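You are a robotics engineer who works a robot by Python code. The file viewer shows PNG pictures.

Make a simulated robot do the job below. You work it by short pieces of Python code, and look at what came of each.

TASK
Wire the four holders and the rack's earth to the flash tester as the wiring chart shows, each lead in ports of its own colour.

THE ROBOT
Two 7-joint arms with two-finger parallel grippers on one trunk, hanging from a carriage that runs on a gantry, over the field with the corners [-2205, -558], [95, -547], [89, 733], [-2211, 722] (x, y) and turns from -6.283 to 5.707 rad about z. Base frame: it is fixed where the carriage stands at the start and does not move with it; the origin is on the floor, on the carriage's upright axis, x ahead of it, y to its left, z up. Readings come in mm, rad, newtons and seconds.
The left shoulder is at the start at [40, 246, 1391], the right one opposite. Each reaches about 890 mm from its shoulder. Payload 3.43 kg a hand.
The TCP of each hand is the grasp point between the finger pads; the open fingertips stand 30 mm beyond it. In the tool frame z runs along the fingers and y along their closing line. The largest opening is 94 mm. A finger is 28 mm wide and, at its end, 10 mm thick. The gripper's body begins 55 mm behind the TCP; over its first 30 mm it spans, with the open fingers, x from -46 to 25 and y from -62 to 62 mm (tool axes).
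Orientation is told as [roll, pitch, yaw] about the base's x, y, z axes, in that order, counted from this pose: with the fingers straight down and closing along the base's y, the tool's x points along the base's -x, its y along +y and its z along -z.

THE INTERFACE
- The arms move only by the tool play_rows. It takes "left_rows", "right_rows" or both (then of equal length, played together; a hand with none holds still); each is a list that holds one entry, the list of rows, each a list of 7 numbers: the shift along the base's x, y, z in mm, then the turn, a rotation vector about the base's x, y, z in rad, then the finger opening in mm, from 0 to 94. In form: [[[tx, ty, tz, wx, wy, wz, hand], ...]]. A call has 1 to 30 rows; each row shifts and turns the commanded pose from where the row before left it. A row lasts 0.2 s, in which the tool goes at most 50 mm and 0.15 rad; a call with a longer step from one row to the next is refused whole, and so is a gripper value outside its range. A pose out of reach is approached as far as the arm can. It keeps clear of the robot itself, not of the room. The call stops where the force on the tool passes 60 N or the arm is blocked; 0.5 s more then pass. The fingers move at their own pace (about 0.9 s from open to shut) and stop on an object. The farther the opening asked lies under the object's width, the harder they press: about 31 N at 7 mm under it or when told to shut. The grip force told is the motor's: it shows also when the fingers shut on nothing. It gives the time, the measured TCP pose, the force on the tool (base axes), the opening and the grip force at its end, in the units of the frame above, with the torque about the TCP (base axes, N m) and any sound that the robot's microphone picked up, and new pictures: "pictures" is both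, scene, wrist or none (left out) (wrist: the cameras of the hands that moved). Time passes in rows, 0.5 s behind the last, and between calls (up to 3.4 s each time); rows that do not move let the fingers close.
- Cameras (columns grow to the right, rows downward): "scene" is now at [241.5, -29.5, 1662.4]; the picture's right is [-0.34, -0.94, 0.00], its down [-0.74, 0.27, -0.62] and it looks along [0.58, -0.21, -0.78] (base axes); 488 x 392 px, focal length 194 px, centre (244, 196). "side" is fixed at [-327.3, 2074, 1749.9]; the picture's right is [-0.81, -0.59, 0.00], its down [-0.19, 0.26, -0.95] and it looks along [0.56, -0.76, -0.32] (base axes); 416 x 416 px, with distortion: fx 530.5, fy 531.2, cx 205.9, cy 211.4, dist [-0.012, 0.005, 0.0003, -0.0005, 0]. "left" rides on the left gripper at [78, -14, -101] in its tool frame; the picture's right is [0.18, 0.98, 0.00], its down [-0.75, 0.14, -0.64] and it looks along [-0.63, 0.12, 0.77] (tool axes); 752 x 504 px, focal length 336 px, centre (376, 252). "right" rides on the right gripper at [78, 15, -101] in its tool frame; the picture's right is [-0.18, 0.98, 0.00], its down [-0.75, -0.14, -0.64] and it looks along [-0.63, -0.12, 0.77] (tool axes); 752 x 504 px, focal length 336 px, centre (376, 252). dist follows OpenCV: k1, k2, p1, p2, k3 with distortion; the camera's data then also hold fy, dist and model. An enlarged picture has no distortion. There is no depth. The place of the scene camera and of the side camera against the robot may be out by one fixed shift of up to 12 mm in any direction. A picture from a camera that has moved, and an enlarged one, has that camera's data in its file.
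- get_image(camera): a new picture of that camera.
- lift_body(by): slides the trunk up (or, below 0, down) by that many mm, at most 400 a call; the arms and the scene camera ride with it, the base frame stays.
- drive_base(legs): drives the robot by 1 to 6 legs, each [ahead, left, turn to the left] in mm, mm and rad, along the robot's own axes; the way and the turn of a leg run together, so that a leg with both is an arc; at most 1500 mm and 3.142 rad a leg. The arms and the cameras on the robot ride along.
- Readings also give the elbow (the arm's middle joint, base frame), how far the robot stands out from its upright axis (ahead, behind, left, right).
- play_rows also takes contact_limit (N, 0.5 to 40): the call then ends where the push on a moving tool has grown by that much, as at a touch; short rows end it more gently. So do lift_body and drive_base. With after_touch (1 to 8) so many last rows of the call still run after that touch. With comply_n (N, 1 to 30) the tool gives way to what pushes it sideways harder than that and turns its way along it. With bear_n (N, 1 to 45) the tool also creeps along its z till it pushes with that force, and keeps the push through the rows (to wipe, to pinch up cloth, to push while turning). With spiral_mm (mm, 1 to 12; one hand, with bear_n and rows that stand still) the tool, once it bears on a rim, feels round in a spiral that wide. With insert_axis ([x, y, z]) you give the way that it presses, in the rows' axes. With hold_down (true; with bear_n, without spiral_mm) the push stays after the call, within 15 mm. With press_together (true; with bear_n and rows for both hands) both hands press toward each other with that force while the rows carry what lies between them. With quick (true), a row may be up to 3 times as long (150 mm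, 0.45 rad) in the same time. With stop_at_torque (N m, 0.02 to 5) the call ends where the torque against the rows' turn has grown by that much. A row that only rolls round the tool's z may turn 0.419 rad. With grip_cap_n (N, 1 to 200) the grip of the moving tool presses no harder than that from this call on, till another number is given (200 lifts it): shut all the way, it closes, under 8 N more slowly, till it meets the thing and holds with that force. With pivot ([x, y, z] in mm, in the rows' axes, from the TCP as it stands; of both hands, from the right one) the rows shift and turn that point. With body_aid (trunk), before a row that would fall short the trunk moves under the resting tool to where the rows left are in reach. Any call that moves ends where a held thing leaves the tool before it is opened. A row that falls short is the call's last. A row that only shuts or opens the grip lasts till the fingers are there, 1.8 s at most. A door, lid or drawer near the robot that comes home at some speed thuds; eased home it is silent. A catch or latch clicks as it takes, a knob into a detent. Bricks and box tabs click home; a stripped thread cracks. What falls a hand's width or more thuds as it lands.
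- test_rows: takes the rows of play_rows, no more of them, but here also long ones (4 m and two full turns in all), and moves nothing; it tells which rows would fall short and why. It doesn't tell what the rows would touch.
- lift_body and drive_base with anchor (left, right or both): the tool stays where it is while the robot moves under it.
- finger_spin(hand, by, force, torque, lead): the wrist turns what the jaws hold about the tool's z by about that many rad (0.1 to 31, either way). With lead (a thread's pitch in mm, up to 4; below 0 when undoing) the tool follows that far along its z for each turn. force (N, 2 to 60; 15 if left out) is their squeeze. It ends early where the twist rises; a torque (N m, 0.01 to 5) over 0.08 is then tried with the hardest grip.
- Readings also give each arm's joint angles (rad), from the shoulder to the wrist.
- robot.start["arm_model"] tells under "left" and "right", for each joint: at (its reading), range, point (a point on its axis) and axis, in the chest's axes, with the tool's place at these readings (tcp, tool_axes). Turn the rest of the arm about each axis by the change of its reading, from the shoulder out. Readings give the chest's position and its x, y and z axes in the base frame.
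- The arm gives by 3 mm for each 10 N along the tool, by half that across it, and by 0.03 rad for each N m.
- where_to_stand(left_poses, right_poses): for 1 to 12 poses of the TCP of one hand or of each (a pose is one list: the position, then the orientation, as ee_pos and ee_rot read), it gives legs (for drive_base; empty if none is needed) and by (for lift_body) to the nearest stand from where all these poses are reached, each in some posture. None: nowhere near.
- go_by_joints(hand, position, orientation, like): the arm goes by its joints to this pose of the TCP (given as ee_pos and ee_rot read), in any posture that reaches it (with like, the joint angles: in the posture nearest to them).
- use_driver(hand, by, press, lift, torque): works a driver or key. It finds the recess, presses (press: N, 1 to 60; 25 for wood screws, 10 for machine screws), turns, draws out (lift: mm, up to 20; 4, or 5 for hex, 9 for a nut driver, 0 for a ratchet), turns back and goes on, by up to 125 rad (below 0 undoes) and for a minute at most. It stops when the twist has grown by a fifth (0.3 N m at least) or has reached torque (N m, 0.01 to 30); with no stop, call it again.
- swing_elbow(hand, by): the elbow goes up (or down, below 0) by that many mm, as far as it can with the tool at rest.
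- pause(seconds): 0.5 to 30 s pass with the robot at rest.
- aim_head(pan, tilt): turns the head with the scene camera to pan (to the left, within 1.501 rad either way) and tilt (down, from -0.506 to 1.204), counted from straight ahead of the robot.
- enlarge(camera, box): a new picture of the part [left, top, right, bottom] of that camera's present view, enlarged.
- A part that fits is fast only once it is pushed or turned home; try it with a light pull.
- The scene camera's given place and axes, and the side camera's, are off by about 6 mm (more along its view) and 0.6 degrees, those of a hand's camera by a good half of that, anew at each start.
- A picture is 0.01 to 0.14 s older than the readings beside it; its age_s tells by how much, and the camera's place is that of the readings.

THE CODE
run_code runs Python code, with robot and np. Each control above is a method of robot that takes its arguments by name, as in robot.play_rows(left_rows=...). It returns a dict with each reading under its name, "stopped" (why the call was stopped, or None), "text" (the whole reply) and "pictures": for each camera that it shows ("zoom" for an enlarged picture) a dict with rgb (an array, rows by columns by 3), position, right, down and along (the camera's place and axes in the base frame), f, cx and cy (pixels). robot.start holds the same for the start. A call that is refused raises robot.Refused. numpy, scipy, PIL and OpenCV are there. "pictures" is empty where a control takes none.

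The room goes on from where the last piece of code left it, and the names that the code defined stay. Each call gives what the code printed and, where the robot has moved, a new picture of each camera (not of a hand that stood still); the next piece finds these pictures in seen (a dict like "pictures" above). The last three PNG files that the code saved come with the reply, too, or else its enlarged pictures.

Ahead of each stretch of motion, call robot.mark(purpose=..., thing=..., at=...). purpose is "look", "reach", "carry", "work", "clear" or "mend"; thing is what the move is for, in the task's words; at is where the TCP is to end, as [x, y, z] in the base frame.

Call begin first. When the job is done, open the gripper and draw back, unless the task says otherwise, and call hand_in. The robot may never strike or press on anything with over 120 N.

Request:
begin()

```text
The code runs in /workdir/runs/start0.
clock: 0.0
left_ee_pos: [428.5, 348.3, 1159.9]
left_ee_rot: [0.0, -0.001, 0.0]
left_contact_force: [-1.2, -0.6, -0.7]
left_wrist_torque: [0.02, -0.02, 0.03]
left_gripper_width: 94.1
left_gripper_force: 0.1
left_joint angles: [-0.754, 2.218, 0.597, 2.04, -1.126, 0.288, 2.522]
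left_elbow: [210.6, 505.8, 1534.8]
right_ee_pos: [339.9, -413.3, 1162.3]
right_ee_rot: [0.0, 0.002, 0.001]
right_contact_force: [-0.4, -0.5, 0.4]
right_wrist_torque: [0.0, 0.01, -0.01]
right_gripper_width: 94.2
right_gripper_force: 0.1
right_joint angles: [-0.291, 1.92, 0.216, 2.244, -1.29, 0.204, 2.361]
right_elbow: [103.6, -561.9, 1500.9]
trunk travel left (down, up): [-544.0, 237.0]
robot x, y, heading: [-1.4, 0.0, -0.001]
stands out: [482.0, 94.0, 590.0, 645.0]
chest position: [0.9, -0.4, 1391.7]
chest axes: [[1.0, 0.0, 0.0], [0.0, 1.0, 0.0], [0.0, 0.0, 1.0]]
head pan, tilt: [-0.347, 0.901]
at 0 s; pictures: scene, right, left, side
```

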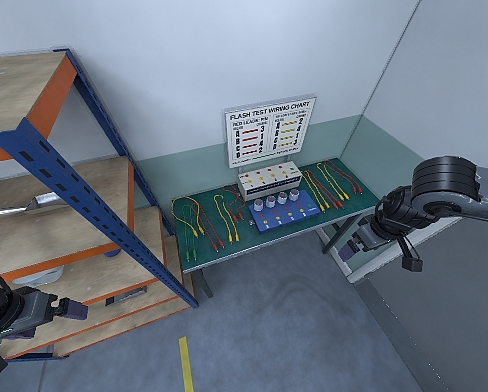

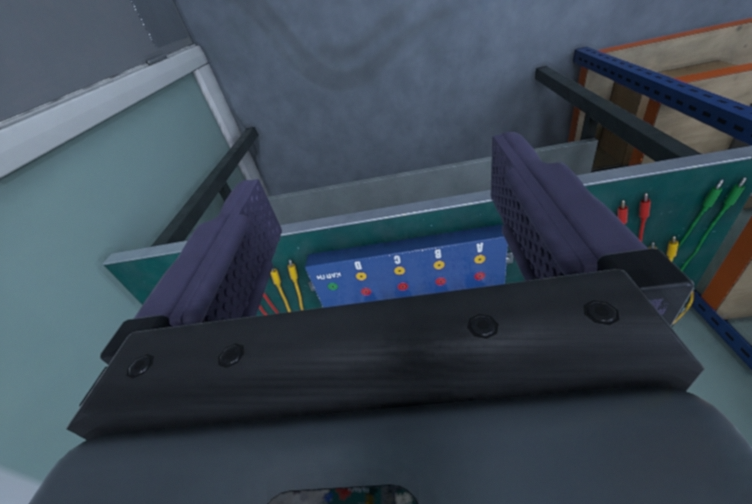

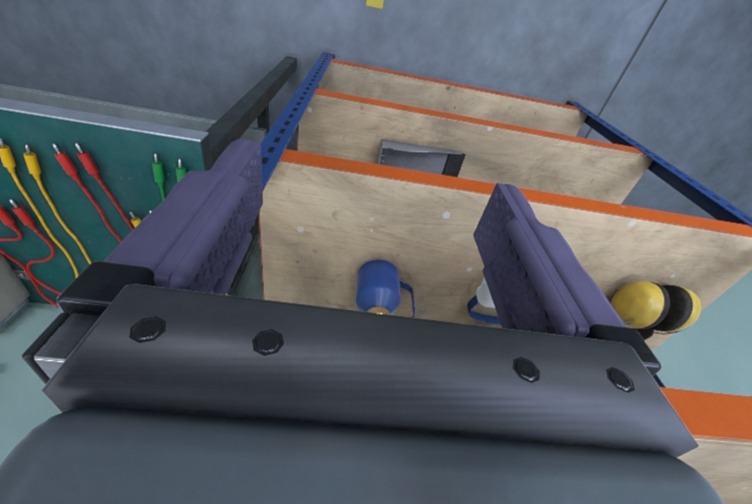

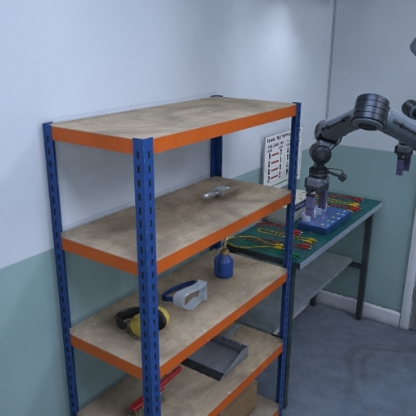

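```python
import json
from PIL import Image
print({k:(v if k not in('pictures','text') else None) for k,v in robot.start.items()})
def sv(p,n):
    Image.fromarray(p['rgb']).save(n)
Z={}
for n,b in dict(chart=[215,90,325,175],dev=[228,155,328,240],all=[160,140,390,280]).items():
    r=robot.enlarge(camera='scene',box=b)
    p=r['pictures']['zoom'];Z[n]=p
    print({k:v for k,v in p.items() if k!='rgb'},p['rgb'].shape)
    sv(p,n+'.png')
```

```text
{'stopped': None, 'text': None, 'clock': 0.0, 'left_ee_pos': [428.5, 348.3, 1159.9], 'left_ee_rot': [0.0, -0.001, 0.0], 'left_contact_force': [-1.2, -0.6, -0.7], 'left_wrist_torque': [0.02, -0.02, 0.03], 'left_gripper_width': 94.1, 'left_gripper_force': 0.1, 'left_joint angles': [-0.754, 2.218, 0.597, 2.04, -1.126, 0.288, 2.522], 'left_elbow': [210.6, 505.8, 1534.8], 'right_ee_pos': [339.9, -413.3, 1162.3], 'right_ee_rot': [0.0, 0.002, 0.001], 'right_contact_force': [-0.4, -0.5, 0.4], 'right_wrist_torque': [0.0, 0.01, -0.01], 'right_gripper_width': 94.2, 'right_gripper_force': 0.1, 'right_joint angles': [-0.291, 1.92, 0.216, 2.244, -1.29, 0.204, 2.361], 'right_elbow': [103.6, -561.9, 1500.9], 'trunk travel left (down, up)': [-544.0, 237.0], 'robot x, y, heading': [-1.4, 0.0, -0.001], 'stands out': [482.0, 94.0, 590.0, 645.0], 'chest position': [0.9, -0.4, 1391.7], 'chest axes': [[1.0, 0.0, 0.0], [0.0, 1.0, 0.0], [0.0, 0.0, 1.0]], 'head pan, tilt': [-0.347, 0.901], 'pictures': None, 'arm_model': {'left': {'at': [-0.75433, 2.21919, 0.5976, 2.03977, -1.12626, 0.28833, 2.52113], 'range': [[-1.15192, 2.96706], [-0.40143, 2.56563], [-2.56563, 2.56563], [0.03491, 2.51327], [-1.46608, 1.46608], [-2.00713, 2.00713], [-3.00197, 3.00197]], 'point': [[40.0, 173.2, 0.0], [40.0, 246.2, 0.0], [82.0, 327.2, 44.7], [208.5, 505.6, 141.6], [409.7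, 335.3, 33.8], [427.7, 348.2, -41.1], [427.7, 348.2, -96.1]], 'axis': [[0.0, -1.0, 0.0], [0.7288, 0.0, -0.6847], [-0.4135, -0.7971, -0.4401], [-0.0412, 0.4992, -0.8655], [-0.78, -0.5574, -0.2844], [-0.5815, 0.8136, 0.0], [0.0, 0.0, 1.0]], 'slides': [False, False, False, False, False, False, False], 'tcp': [427.8, 348.2, -231.1], 'tool_axes': [[-1.0, -0.0001, 0.0], [-0.0001, 1.0, 0.0], [0.0, 0.0, -1.0]]}, 'right': {'at': [-0.29077, 1.92021, 0.21642, 2.24397, -1.28893, 0.20351, 2.36195], 'range': [[-1.15192, 2.96706], [-0.40143, 2.56563], [-2.56563, 2.56563], [0.03491, 2.51327], [-1.46608, 1.46608], [-2.00713, 2.00713], [-3.00197, 3.00197]], 'point': [[40.0, -173.2, 0.0], [40.0, -246.2, 0.0], [50.0, -341.7, 33.4], [104.3, -562.2, 108.4], [328.6, -401.7, 37.7], [339.9, -412.8, -38.9], [339.9, -412.8, -93.9]], 'axis': [[0.0, -1.0, 0.0], [-0.958, 0.0, 0.2868], [0.0982, -0.9396, 0.328], [0.0574, 0.3344, 0.9407], [0.6962, -0.6887, 0.2023], [0.7033, 0.7109, 0.0], [0.0002, -0.0002, -1.0]], 'slides': [False, False, False, False, False, False, False], 'tcp': [339.9, -412.8, -228.9], 'tool_axes': [[-1.0, 0.0004, -0.0002], [0.0004, 1.0, -0.0002], [0.0002, -0.0002, -1.0]]}}}
{'position': array([ 241.5,  -29.5, 1662.4]), 'right': array([-0.3403, -0.9403,  0.    ]), 'down': array([-0.7367,  0.2666, -0.6214]), 'along': array([ 0.5843, -0.2115, -0.7835]), 'f': 859.0, 'cx': 128.7, 'cy': 477.7, 'age_s': 0.071} (392, 488, 3)
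{'position': array([ 241.5,  -29.5, 1662.4]), 'right': array([-0.3403, -0.9403,  0.    ]), 'down': array([-0.7367,  0.2666, -0.6214]), 'along': array([ 0.5843, -0.2115, -0.7835]), 'f': 893.0, 'cx': 87.2, 'cy': 189.1, 'age_s': 0.071} (392, 488, 3)
{'position': array([ 241.5,  -29.5, 1662.4]), 'right': array([-0.3403, -0.9403,  0.    ]), 'down': array([-0.7367,  0.2666, -0.6214]), 'along': array([ 0.5843, -0.2115, -0.7835]), 'f': 410.8, 'cx': 178.2, 'cy': 166.3, 'age_s': 0.071} (392, 488, 3)
at 0 s; pictures: chart.png, dev.png, all.png
```

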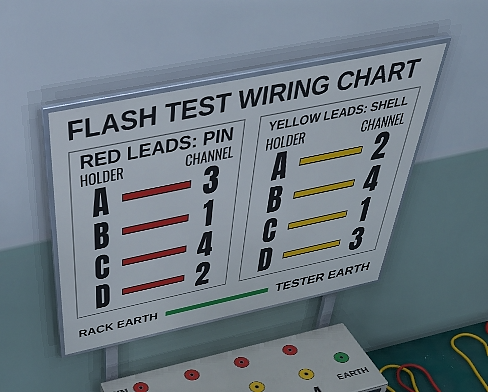

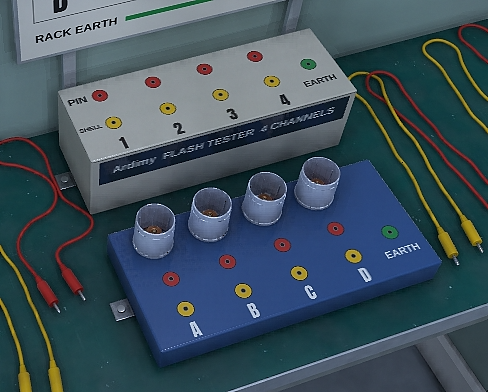

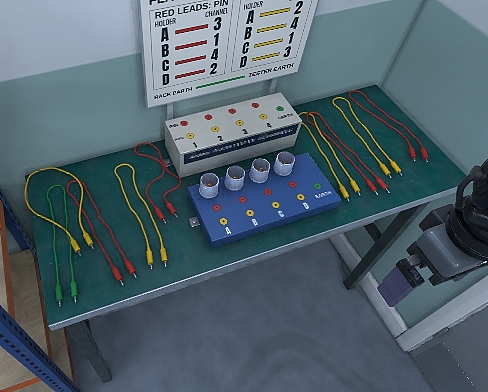

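```python
for n,b in dict(L=[165,185,265,270],R=[290,150,380,220]).items():
    r=robot.enlarge(camera='scene',box=b)
    p=r['pictures']['zoom'];Z[n]=p
    print({k:v for k,v in p.items() if k!='rgb'},p['rgb'].shape)
    Image.fromarray(p['rgb']).resize((976,784),Image.LANCZOS).save(n+'.png')
r=robot.enlarge(camera='side',box=[220,160,400,310]);p=r['pictures']['zoom'];Z['side']=p
print({k:v for k,v in p.items() if k!='rgb'},p['rgb'].shape)
Image.fromarray(p['rgb']).resize((832,832),Image.LANCZOS).save('side.png')
for c in ['left','right','scene','side']:
    print(c,{k:v for k,v in robot.start['pictures'][c].items() if k!='rgb'})
```

```text
{'position': array([ 241.5,  -29.5, 1662.4]), 'right': array([-0.3403, -0.9403,  0.    ]), 'down': array([-0.7367,  0.2666, -0.6214]), 'along': array([ 0.5843, -0.2115, -0.7835]), 'f': 893.0, 'cx': 377.7, 'cy': 50.7, 'age_s': 0.071} (392, 488, 3)
{'position': array([ 241.5,  -29.5, 1662.4]), 'right': array([-0.3403, -0.9403,  0.    ]), 'down': array([-0.7367,  0.2666, -0.6214]), 'along': array([ 0.5843, -0.2115, -0.7835]), 'f': 1049.9, 'cx': -249.4, 'cy': 255.6, 'age_s': 0.071} (392, 488, 3)
{'position': array([-327.3, 2074. , 1749.9]), 'right': array([-0.8055, -0.5926,  0.    ]), 'down': array([-0.1908,  0.2593, -0.9468]), 'along': array([ 0.5611, -0.7626, -0.3219]), 'f': 1223.3, 'cx': -32.7, 'cy': 153.5, 'age_s': 0.079} (416, 416, 3)
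left {'position': array([ 350.4,  332. , 1259.6]), 'right': array([-1.838e-01,  9.830e-01, -4.000e-04]), 'down': array([0.7538, 0.1411, 0.6418]), 'along': array([ 0.6309,  0.1177, -0.7668]), 'f': 336.3, 'cx': 376.0, 'cy': 252.0, 'age_s': 0.086}
right {'position': array([ 262.6, -399. , 1263.2]), 'right': array([ 1.845e-01,  9.828e-01, -9.000e-04]), 'down': array([ 0.754 , -0.1411,  0.6416]), 'along': array([ 0.6304, -0.1191, -0.7671]), 'f': 336.3, 'cx': 376.0, 'cy': 252.0, 'age_s': 0.099}
scene {'position': array([ 241.5,  -29.5, 1662.4]), 'right': array([-0.3403, -0.9403,  0.    ]), 'down': array([-0.7367,  0.2666, -0.6214]), 'along': array([ 0.5843, -0.2115, -0.7835]), 'f': 193.6, 'cx': 244.0, 'cy': 196.0, 'age_s': 0.071}
side {'position': array([-327.3, 2074. , 1749.9]), 'right': array([-0.8055, -0.5926,  0.    ]), 'down': array([-0.1908,  0.2593, -0.9468]), 'along': array([ 0.5611, -0.7626, -0.3219]), 'f': 530.5, 'cx': 205.9, 'cy': 211.4, 'fy': 531.2, 'dist': array([-0.012 ,  0.005 ,  0.0003, -0.0005,  0.    ]), 'model': 'radial', 'age_s': 0.079}
at 0 s; pictures: L.png, R.png, side.png
```

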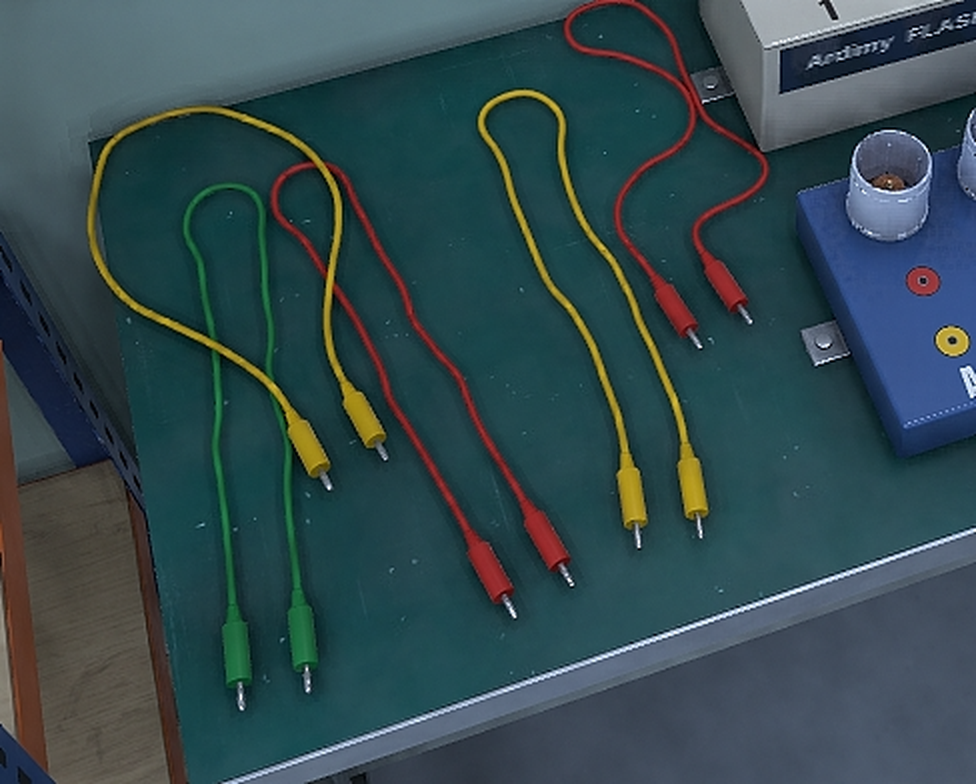

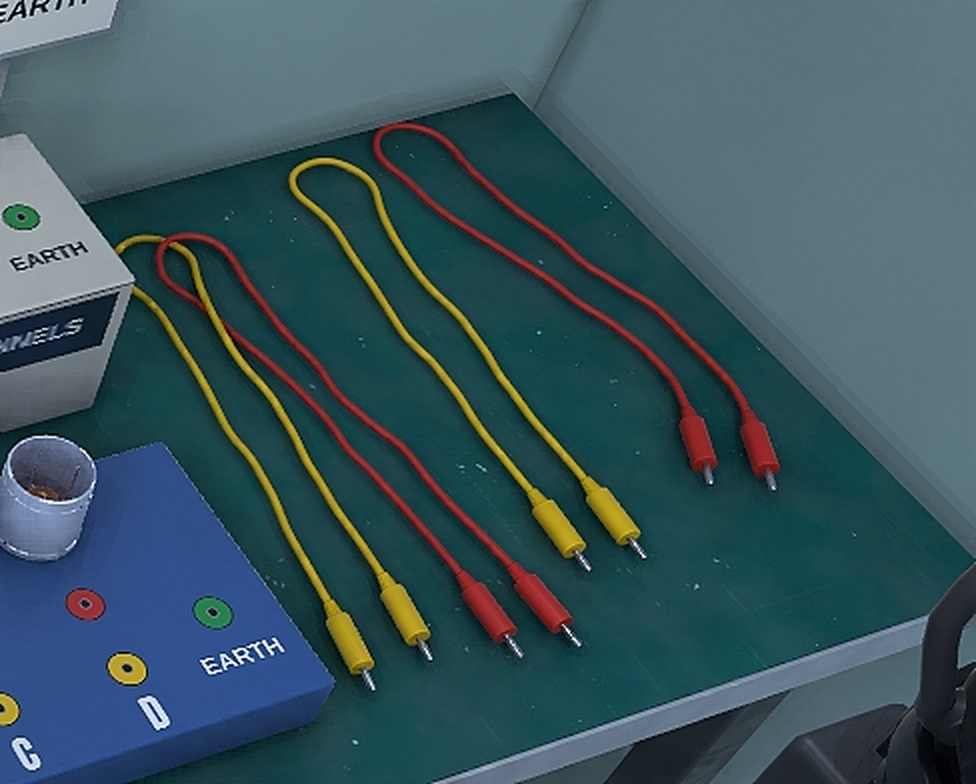

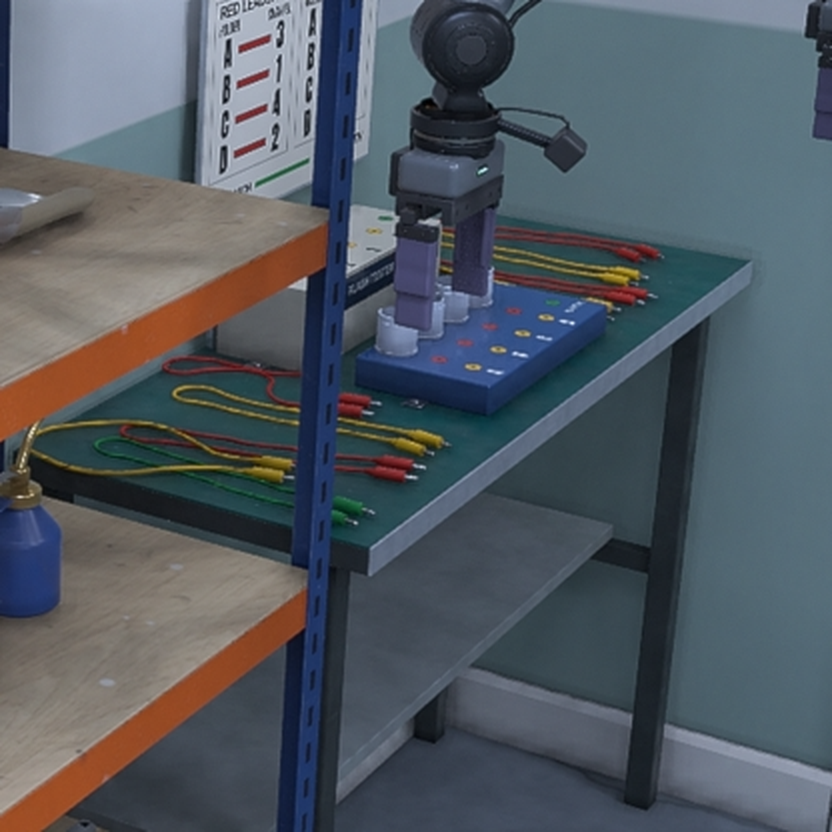

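```python
import cv2
from scipy.optimize import least_squares
from scipy.spatial.transform import Rotation as Rot
np.set_printoptions(precision=1,suppress=True,linewidth=160)
def ray(p,u,v):
    d=np.array(p['along'])+np.array(p['right'])*(u-p['cx'])/p['f']+np.array(p['down'])*(v-p['cy'])/p['f']
    return np.array(p['position'],float),d/np.linalg.norm(d)
def onz(p,u,v,z):
    o,d=ray(p,u,v);return o+d*(z-o[2])/d[2]
def proj(p,X):
    d=np.array(X,float)-p['position'];w=d@p['along']
    return np.stack([p['cx']+p['f']*(d@p['right'])/w,p['cy']+p['f']*(d@p['down'])/w],-1)
def tri(obs):
    A=np.zeros((3,3));b=np.zeros(3);R=[]
    for p,u,v in obs:
        o,d=ray(p,u,v);M=np.eye(3)-np.outer(d,d);A+=M;b+=M@o;R.append((o,M))
    X=np.linalg.solve(A,b)
    return X,[round(float(np.linalg.norm(M@(X-o))),1) for o,M in R]
def zoom(cam,box,n=None,s=1):
    p=robot.enlarge(camera=cam,box=[int(round(x)) for x in box])['pictures']['zoom']
    if n:
        Z[n]=p
        im=Image.fromarray(p['rgb'])
        if s!=1: im=im.resize((int(im.width*s),int(im.height*s)),Image.LANCZOS)
        im.save(n+'.png')
    return p
zoom('right',[300,215,525,330],'r0')
zoom('side',[285,185,365,245],'s0',2)
zoom('scene',[245,180,325,240],'c0',2)
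```

```text
at 0 s; pictures: r0.png, s0.png, c0.png
```

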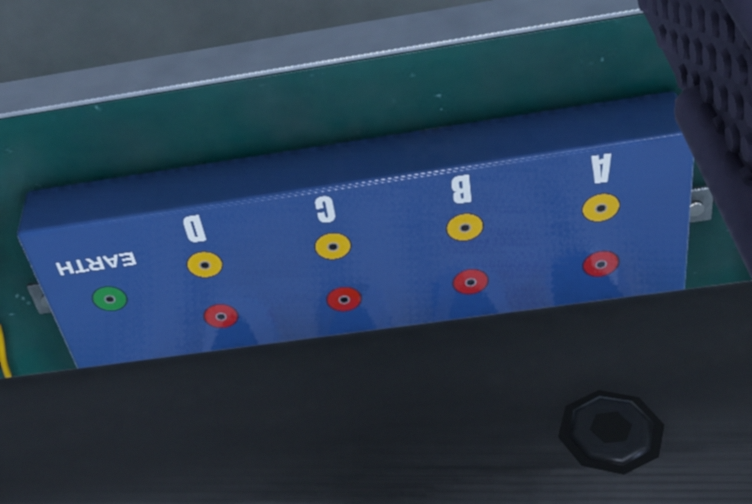

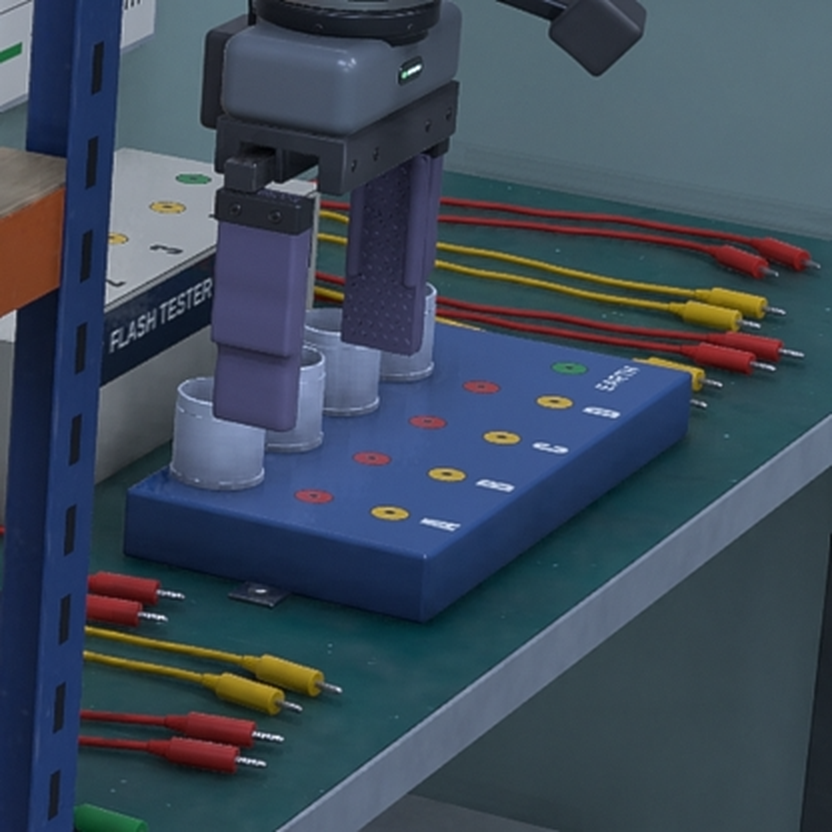

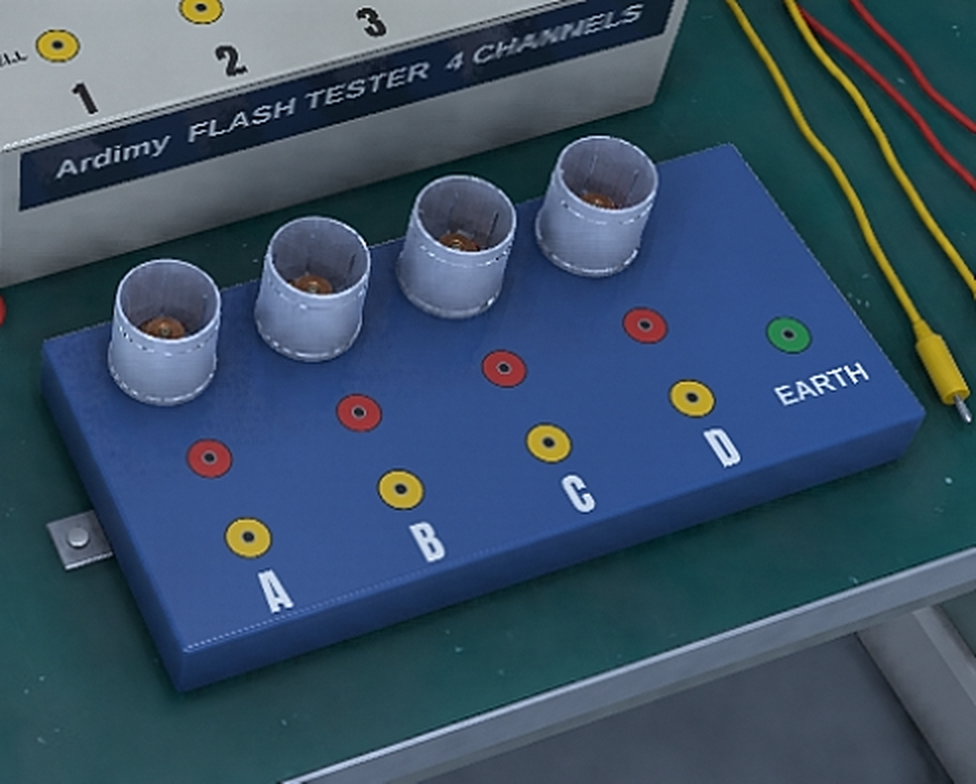

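```python
pts={'yA':((601,208),(389,513),(248,538)),'yB':((465,227),(446,474),(401,489)),'yC':((333,246),(501,437),(548,442)),'yD':((205,265),(555,402),(693,398)),
'rA':((601,264),(314,496),(210,458)),'rB':((471,282),(372,458),(359,412)),'rC':((344,299),(428,422),(504,368)),'rD':((221,316),(482,387),(645,325)),'gE':((110,299),(569,368),(788,335))}
for k,(a,b,c) in pts.items():
    o=[(Z['r0'],*a),(Z['s0'],b[0]/2,b[1]/2),(Z['c0'],c[0]/2,c[1]/2)]
    print(k,*tri(o),tri([o[0],o[2]])[0],tri([o[1],o[2]])[0])
print('screw',tri([(Z['r0'],697,209),(Z['s0'],260/2,590/2),(Z['c0'],78/2,537/2)]))
print('corner bottom',tri([(Z['s0'],423/2,621/2),(Z['c0'],180/2,691/2)]))
print('corner top',tri([(Z['s0'],425/2,558/2),(Z['c0'],184/2,652/2)]))
print('tester earth',tri([(Z['s0'],194/2,178/2),(Z['dev'],308,64)]))
print('tester y4',tri([(Z['s0'],167/2,207/2),(Z['dev'],271.5,81)]))
```

```text
yA [ 678.3 -295.3  825.1] [5.3, 8.4, 5.6] [ 669.1 -295.9  830.9] [ 681.6 -298.8  824.6]
yB [ 679.4 -365.3  824.2] [5.1, 9.0, 5.9] [ 669.8 -365.   830.1] [ 682.3 -368.3  824.3]
yC [ 680.6 -435.4  823.2] [4.5, 9.3, 6.0] [ 671.1 -434.2  828.6] [ 682.7 -437.   824. ]
yD [ 681.3 -505.7  822.3] [3.3, 9.5, 6.9] [ 670.  -502.8  830. ] [ 682.6 -506.5  823.3]
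rA [ 718.6 -295.5  825.5] [5.2, 7.7, 5.7] [ 708.8 -295.9  832. ] [ 722.2 -299.7  824.4]
rB [ 719.7 -365.1  824.7] [4.6, 8.0, 5.9] [ 709.6 -364.6  831.3] [ 722.7 -368.7  824.1]
rC [ 720.9 -435.3  823.4] [3.9, 8.5, 6.2] [ 710.3 -433.7  830.2] [ 723.1 -437.8  823.4]
rD [ 722.  -505.6  822.4] [3.2, 8.9, 6.7] [ 710.4 -502.6  830.1] [ 723.4 -507.   823. ]
gE [ 697.7 -563.5  821.5] [2.8, 9.9, 7.5] [ 685.5 -559.3  829.6] [ 698.3 -562.9  823.1]
screw (array([ 717. , -236.5,  795.2]), [5.9, 7.3, 5.5])
corner bottom (array([ 641.4, -254.1,  792. ]), [6.0, 6.0])
corner top (array([ 642.6, -254. ,  823.7]), [6.3, 6.3])
tester earth (array([ 924. , -568.1,  884.9]), [6.9, 6.9])
tester y4 (array([ 911.9, -511. ,  885. ]), [6.5, 6.5])
at 0 s; pictures: none, as the robot has not moved
```

```python
zt=795
plugs={ # picture, tip, tail (body rear)
'G1a':('L',(241,709),(234,617)),'G1b':('L',(308,692),(300,603)),
'Y1a':('L',(330,489),(297,420)),'Y1b':('L',(385,459),(353,394)),
'R1a':('L',(515,616),(478,542)),'R1b':('L',(573,585),(535,512)),
'Y2a':('L',(639,547),(628,468)),'Y2b':('L',(701,537),(689,458)),
'R2a':('L',(701,348),(665,284)),'R2b':('L',(750,323),(713,262)),
'Y3a':('R',(373,690),(337,615)),'Y3b':('R',(430,660),(391,586)),
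'R3a':('R',(520,656),(472,586)),'R3b':('R',(579,645),(526,577)),
'Y4a':('R',(588,570),(542,503)),'Y4b':('R',(645,557),(596,489)),
'R4a':('R',(711,484),(692,418)),'R4b':('R',(773,490),(752,423))}
for k,(n,a,b) in plugs.items():
    A=onz(Z[n],a[0]/2,a[1]/2,zt+7);B=onz(Z[n],b[0]/2,b[1]/2,zt+7);d=A-B
    print(k,A,B,round(np.linalg.norm(d),1),round(np.degrees(np.arctan2(-d[1],-d[0])),1))
T={'r1':(99.5,95.5),'r2':(153,82),'r3':(204.5,69),'r4':(254.5,56.5),'y1':(113.5,122.5),'y2':(167.5,108.5),'y3':(220.5,95),'y4':(271.5,81),'gT':(308,64)}
for k,v in T.items(): print(k,onz(Z['dev'],*v,887))
print('tester corners',[onz(Z['dev'],*v,887) for v in [(58,92),(90,162),(356,92),(310,29)]])
print('rack corners',[onz(Z['c0'],v[0]/2,v[1]/2,826) for v in [(45,340),(184,652),(924,410),(731,143)]])
print('holders',[onz(Z['c0'],v[0]/2,v[1]/2,870) for v in [(168,300),(318,255),(463,214),(605,173)]])
print('table',[onz(Z['all'],*v,zt) for v in [(23,178),(50,325),(376,85),(440,190)]])
print('chart',tri([(Z['chart'],63,355),(Z['side'],196/2,215/2)]),tri([(Z['chart'],392,292),(Z['side'],365/2,153/2)]))
S=robot.start['pictures']
for nm,(u,v) in dict(postbottom=(195,305),wallbase=(345,278)).items(): print(nm,onz(S['scene'],u,v,0))
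print(tri([(S['scene'],70,50),(S['side'],216,96)]),tri([(S['scene'],22,122),(S['side'],297,102)]))
```

```text
G1a [614.8 100.2 802. ] [662.3  95.6 802. ] 47.7 -5.6
G1b [612.1  68.1 802. ] [658.4  63.1 802. ] 46.6 -6.2
Y1a [715.1  36.4 802. ] [761.2  45.  802. ] 46.9 10.5
Y1b [722.3   5.5 802. ] [766.6  13.3 802. ] 45.0 10.0
R1a [615.  -36.8 802. ] [659.8 -29.2 802. ] 45.4 9.6
R1b [620.8 -68.6 802. ] [665.9 -61.2 802. ] 45.7 9.3
Y2a [ 629.  -106.2  802. ] [ 673.4 -114.2  802. ] 45.2 -10.2
Y2b [ 623.4 -137.9  802. ] [ 668.  -146.4  802. ] 45.4 -10.8
R2a [ 729.4 -174.1  802. ] [ 776.  -168.3  802. ] 47.0 7.0
R2b [ 735.3 -205.   802. ] [ 780.8 -198.8  802. ] 45.9 7.8
Y3a [ 632.7 -625.3  802. ] [ 677.3 -634.6  802. ] 45.6 -11.7
Y3b [ 638.2 -662.2  802. ] [ 683.5 -670.8  802. ] 46.1 -10.7
R3a [ 625.1 -705.6  802. ] [ 669.5 -709.5  802. ] 44.6 -5.0
R3b [ 620.6 -737.3  802. ] [ 664.9 -738.9  802. ] 44.3 -2.0
Y4a [ 657.8 -771.5  802. ] [ 702.5 -777.   802. ] 45.0 -7.0
Y4b [ 654.8 -804.4  802. ] [ 700.7 -809.8  802. ] 46.2 -6.6
R4a [ 682.9 -869.1  802. ] [ 724.1 -890.7  802. ] 46.6 -27.6
R4b [ 668.4 -897.1  802. ] [ 710.1 -918.8  802. ] 47.0 -27.5
r1 [ 950.5 -301.9  887. ]
r2 [ 949.8 -371.6  887. ]
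r3 [ 949.  -440.4  887. ]
r4 [ 948.1 -508.8  887. ]
y1 [ 903.4 -302.   887. ]
y2 [ 902.6 -370.7  887. ]
y3 [ 901.5 -439.8  887. ]
y4 [ 901.9 -508.8  887. ]
gT [ 913.3 -565.4  887. ]
tester corners [array([ 973.1, -256.7,  887. ]), array([ 855.6, -255.2,  887. ]), array([ 850.2, -596.5,  887. ]), array([ 970. , -599.3,  887. ])]
rack corners [array([ 794.8, -256.2,  826. ]), array([ 634.8, -254.2,  826. ]), array([ 633.6, -594.5,  826. ]), array([ 791.4, -595.4,  826. ])]
holders [array([ 767.4, -299.8,  870. ]), array([ 767.7, -368.6,  870. ]), array([ 766.7, -436.5,  870. ]), array([ 766.2, -505.1,  870. ])]
table [array([990.6, 134.3, 795. ]), array([585.5, 127.2, 795. ]), array([ 985.1, -971.1,  795. ]), array([ 585.5, -871.5,  795. ])]
chart (array([ 980.7, -209. ,  960.5]), [11.6, 11.6]) (array([ 995. , -668.9,  924.7]), [19.9, 19.9])
postbottom [616.5 229.5   0. ]
wallbase [ 392.  -965.2    0. ]
(array([1000.7,  197.9, 1492.4]), [4.6, 4.6]) (array([ 617.7,  200.2, 1494.8]), [3.8, 3.8])
at 0 s; pictures: none, as the robot has not moved
```

```python
AM=robot.start['arm_model']
def rotv(a,t): return Rot.from_rotvec(np.array(a)*t).as_matrix()
def fk(h,q,full=False):
    m=AM[h];R=np.eye(3);t=np.zeros(3);P=[]
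    for i in range(7):
        a=np.array(m['axis'][i]);a=a/np.linalg.norm(a);p=np.array(m['point'][i])
        P.append(R@p+t)
        K=np.array([[0,-a[2],a[1]],[a[2],0,-a[0]],[-a[1],a[0],0]]);th=q[i]-m['at'][i]
        Ri=np.eye(3)+np.sin(th)*K+(1-np.cos(th))*K@K
        t=t+R@(p-Ri@p);R=R@Ri
    X=R@np.array(m['tcp'])+t;T=R@np.array(m['tool_axes']).T
    return (X,T,np.array(P)) if full else (X,T)
for h in ['left','right']:
    X,T,P=fk(h,np.zeros(7),True);print(h,X);print(np.round(T,2));print(P)
R0=np.diag([-1.,1,-1])
def RT(pitch,yaw,flip=False):
    R=Rot.from_euler('xyz',[0,pitch,yaw]).as_matrix()@R0
    return R@np.diag([-1.,-1,1]) if flip else R
def eul(R): return Rot.from_matrix(R@R0.T).as_euler('xyz')
def toR(e): return Rot.from_euler('xyz',e).as_matrix()@R0
print(np.round(RT(0.785,0),2))
print('table right edge',onz(Z['R'],513/2,93/2,795),onz(Z['R'],976/2,563/2,795),'front',onz(Z['R'],976/2,607/2,795),onz(Z['R'],440/2,780/2,795))
print('wall corner',onz(Z['R'],535/2,108/2,795))
zoom('scene',[300,170,440,310],'w',2)
zoom('scene',[215,80,335,190],'ch',2)
zoom('side',[250,115,330,235],'sc',2)
```

```text
left [  40.3  246.1 -889.9]
[[-1.  0.  0.]
 [ 0.  1. -0.]
 [-0. -0. -1.]]
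[[  40.   173.2    0. ]
 [  40.   246.2    0. ]
 [  40.   246.2 -101.6]
 [  71.3  246.2 -338.7]
 [  40.   246.2 -621.8]
 [  40.1  246.1 -699.9]
 [  40.1  246.1 -754.9]]
right [  39.8 -246.3 -890. ]
[[-1.  0. -0.]
 [ 0.  1.  0.]
 [ 0.  0. -1.]]
[[  40.  -173.2    0. ]
 [  40.  -246.2    0. ]
 [  40.  -246.3 -101.7]
 [  71.2 -246.2 -338.8]
 [  39.8 -246.3 -621.8]
 [  39.8 -246.3 -700. ]
 [  39.8 -246.3 -755. ]]
[[-0.7  0.  -0.7]
 [ 0.   1.   0. ]
 [ 0.7  0.  -0.7]]
table right edge [ 987.  -973.1  795. ] [ 596.7 -969.1  795. ] front [ 574.5 -948.1  795. ] [ 581.1 -630.3  795. ]
wall corner [ 970.5 -977.2  795. ]
at 0 s; pictures: w.png, ch.png, sc.png
```

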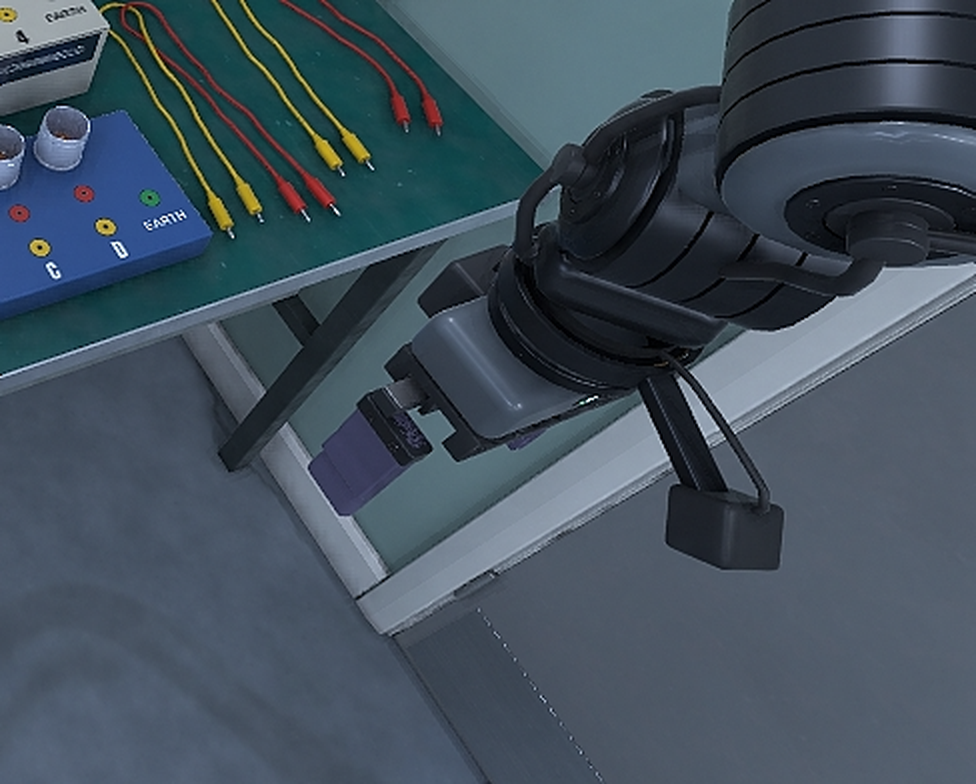

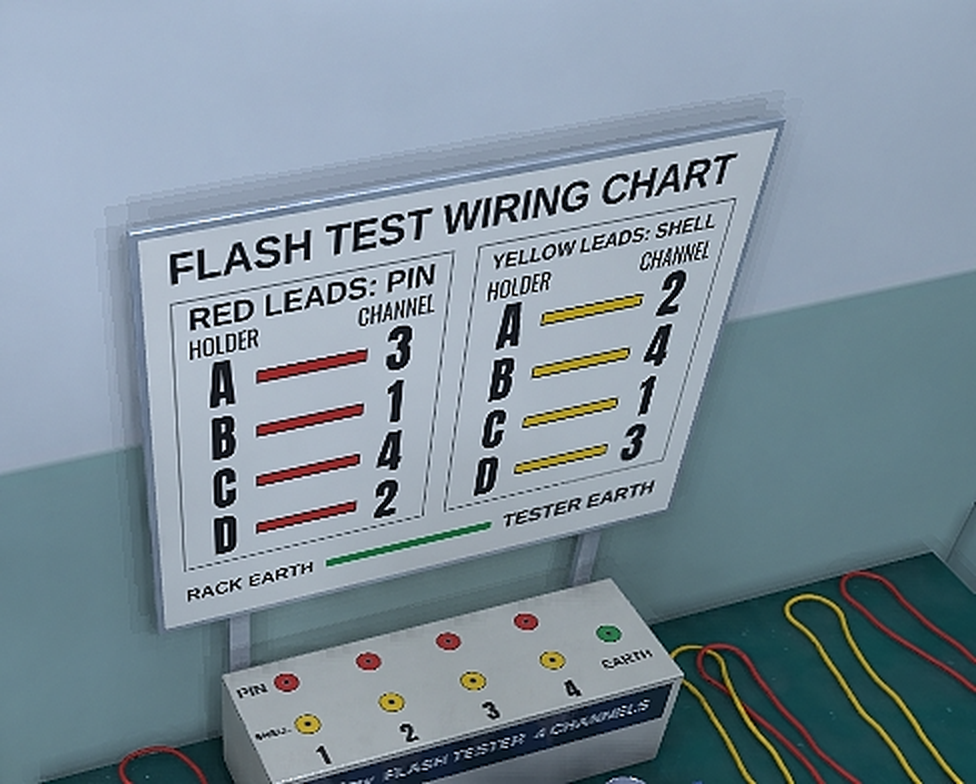

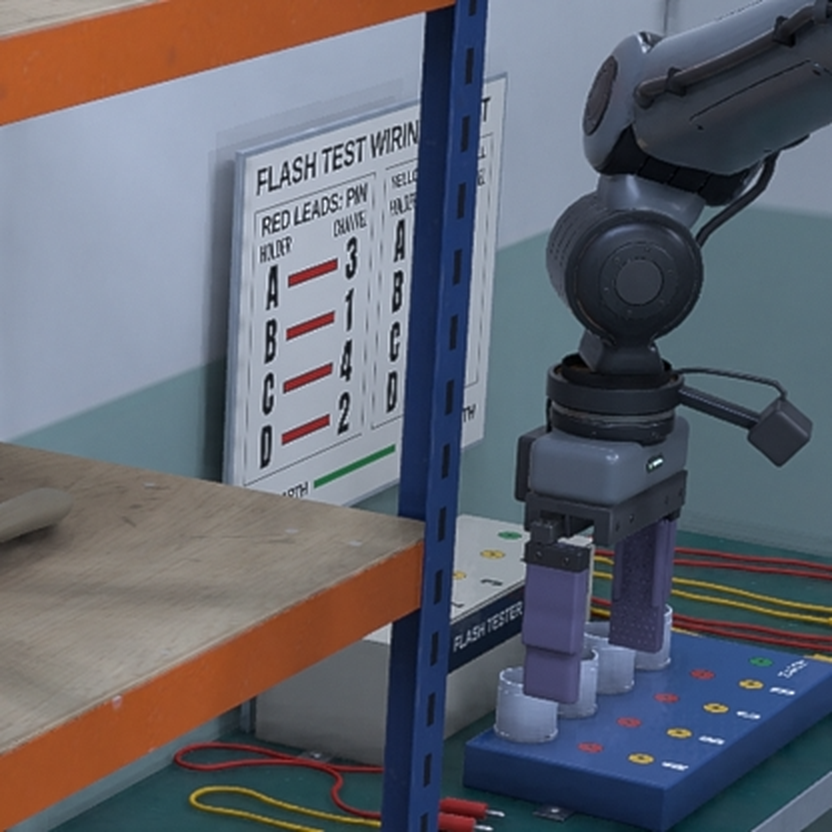

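```python
def axes_at(h,q):
    m=AM[h];R=np.eye(3);A=[]
    for i in range(7):
        a=np.array(m['axis'][i]);a=a/np.linalg.norm(a);A.append(R@a);R=R@rotv(a,q[i]-m['at'][i])
    return np.array(A)
for h in ['left','right']: print(h,np.round(axes_at(h,np.zeros(7)),2).tolist())
def fkj(h,q):
    m=AM[h];R=np.eye(3);t=np.zeros(3);P=[];A=[]
    for i in range(7):
        a=AX[h][i];p=PT[h][i];K=KK[h][i]
        P.append(R@p+t);A.append(R@a);th=q[i]-m['at'][i]
        Ri=np.eye(3)+np.sin(th)*K+(1-np.cos(th))*K@K
        t=t+R@(p-Ri@p);R=R@Ri
    return R@np.array(m['tcp'])+t,R@np.array(m['tool_axes']).T,np.array(P),np.array(A)
AX={h:np.array([np.array(a)/np.linalg.norm(a) for a in AM[h]['axis']]) for h in AM}
PT={h:np.array(AM[h]['point']) for h in AM}
KK={h:[np.array([[0,-a[2],a[1]],[a[2],0,-a[0]],[-a[1],a[0],0]]) for a in AX[h]] for h in AM}
LIM={h:np.array(AM[h]['range']) for h in AM}
def rlog(R):
    c=np.clip((np.trace(R)-1)/2,-1,1);t=np.arccos(c)
    v=np.array([R[2,1]-R[1,2],R[0,2]-R[2,0],R[1,0]-R[0,1]])
    if t<1e-6: return v/2
    if t>3.1: return Rot.from_matrix(R).as_rotvec()
    return v*t/(2*np.sin(t))
def ik(h,X,R,stand,q0,mg=0.06,it=60):
    c=np.array(stand[:3],float);Rb=rotv([0,0,1],stand[3])
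    Xc=Rb.T@(X-c);Rc=Rb.T@R
    lo=LIM[h][:,0]+mg;hi=LIM[h][:,1]-mg;lo[3]=max(lo[3],0.35)
    q=np.clip(np.array(q0,float),lo,hi)
    for k in range(it):
        x,T,P,A=fkj(h,q)
        e=np.r_[(Xc-x)/300,rlog(Rc@T.T)]
        if np.linalg.norm(e)<1e-3: break
        J=np.vstack([np.cross(A,x-P).T/300,A.T])
        free=np.ones(7,bool)
        for _ in range(3):
            Jf=J*free
            dq=Jf.T@np.linalg.solve(Jf@Jf.T+1e-3*np.eye(6),e)
            bad=((q<=lo+1e-9)&(dq<0))|((q>=hi-1e-9)&(dq>0))
            if not bad.any():break
            free&=~bad
        q=np.clip(q+dq/max(1,np.abs(dq).max()/0.4),lo,hi)
    return q,np.linalg.norm(e)*300,(Rb@P.T).T+c
def reach(h,X,R,stand):
    best=None
    for q0 in [AM[h]['at'],[0.9,1.2,0.3,1.0,-0.5,0.5,1.2],[1.0,0.3,0,0.8,-0.8,0,0],[1.2,1.4,-1.2,0.8,0,1.0,0],[1.2,1.4,1.2,0.8,0,-1.0,0]]:
        r=ik(h,X,R,stand,q0)
        if best is None or r[1]<best[1]: best=r
        if best[1]<1: break
    return best
def grasp_pose(c,yaw,phi):
    R=RT(phi,yaw);return np.array(c)-R[:,2]*16,R
def ins_pose(c,yaw,phi,up=0):
    R=RT(phi-np.pi/2,yaw);return np.array(c)+[0,0,22+up]-R[:,2]*16,R
import time
t0=time.time()
for phi in [25,35,45]:
  for hd in [0,0.4,0.8]:
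    for zc in [1050,1150,1250]:
        st=[85,-250 if hd else -300,zc,hd];ph=np.radians(phi)
        o=[reach('right',*grasp_pose([660,-700,802],0,ph),st)[1],reach('right',*grasp_pose([770,-200,802],0.1,ph),[85,-50,zc,hd])[1],
           reach('right',*ins_pose([950,-440,887],0,ph,25),st)[1],reach('right',*ins_pose([680,-440,826],0,ph),st)[1]]
        print(phi,hd,zc,np.round(o))
print(time.time()-t0)
```

```text
left [[0.0, -1.0, 0.0], [1.0, 0.0, 0.0], [-0.0, 0.0, 1.0], [-0.0, -1.0, 0.0], [1.0, -0.0, 0.0], [-0.0, -1.0, 0.0], [-0.0, 0.0, 1.0]]
right [[0.0, -1.0, 0.0], [-1.0, 0.0, 0.0], [-0.0, -0.0, -1.0], [-0.0, -1.0, 0.0], [-1.0, 0.0, 0.0], [-0.0, -1.0, -0.0], [-0.0, 0.0, -1.0]]
25 0 1050 [52. 51.  0.  0.]
25 0 1150 [31. 53.  0.  0.]
25 0 1250 [ 0. 71.  0.  0.]
25 0.4 1050 [ 0. 46.  0.  0.]
25 0.4 1150 [ 0. 32.  0.  0.]
25 0.4 1250 [0. 0. 0. 0.]
25 0.8 1050 [ 0.  0.  0. 47.]
25 0.8 1150 [0. 0. 0. 0.]
25 0.8 1250 [0. 0. 0. 0.]
35 0 1050 [96. 97.  0.  0.]
35 0 1150 [47. 83.  0.  0.]
35 0 1250 [ 27. 105.   0.   0.]
35 0.4 1050 [ 7. 87.  0.  0.]
35 0.4 1150 [37. 50.  0.  0.]
35 0.4 1250 [14. 28.  0.  0.]
35 0.8 1050 [ 0.  0.  0. 44.]
35 0.8 1150 [ 0. 15.  0.  1.]
35 0.8 1250 [ 0. 31.  0.  0.]
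45 0 1050 [139. 151.   0.   0.]
45 0 1150 [ 89. 127.   0.   0.]
45 0 1250 [ 62. 139.   8.   0.]
45 0.4 1050 [ 21. 127.   0.   0.]
45 0.4 1150 [73. 98.  0.  0.]
45 0.4 1250 [30. 66.  0.  0.]
45 0.8 1050 [ 0.  0.  0. 29.]
45 0.8 1150 [ 7. 46.  0.  0.]
45 0.8 1250 [ 9. 42.  0.  0.]
8.096148252487183
at 0 s; pictures: none, as the robot has not moved
```

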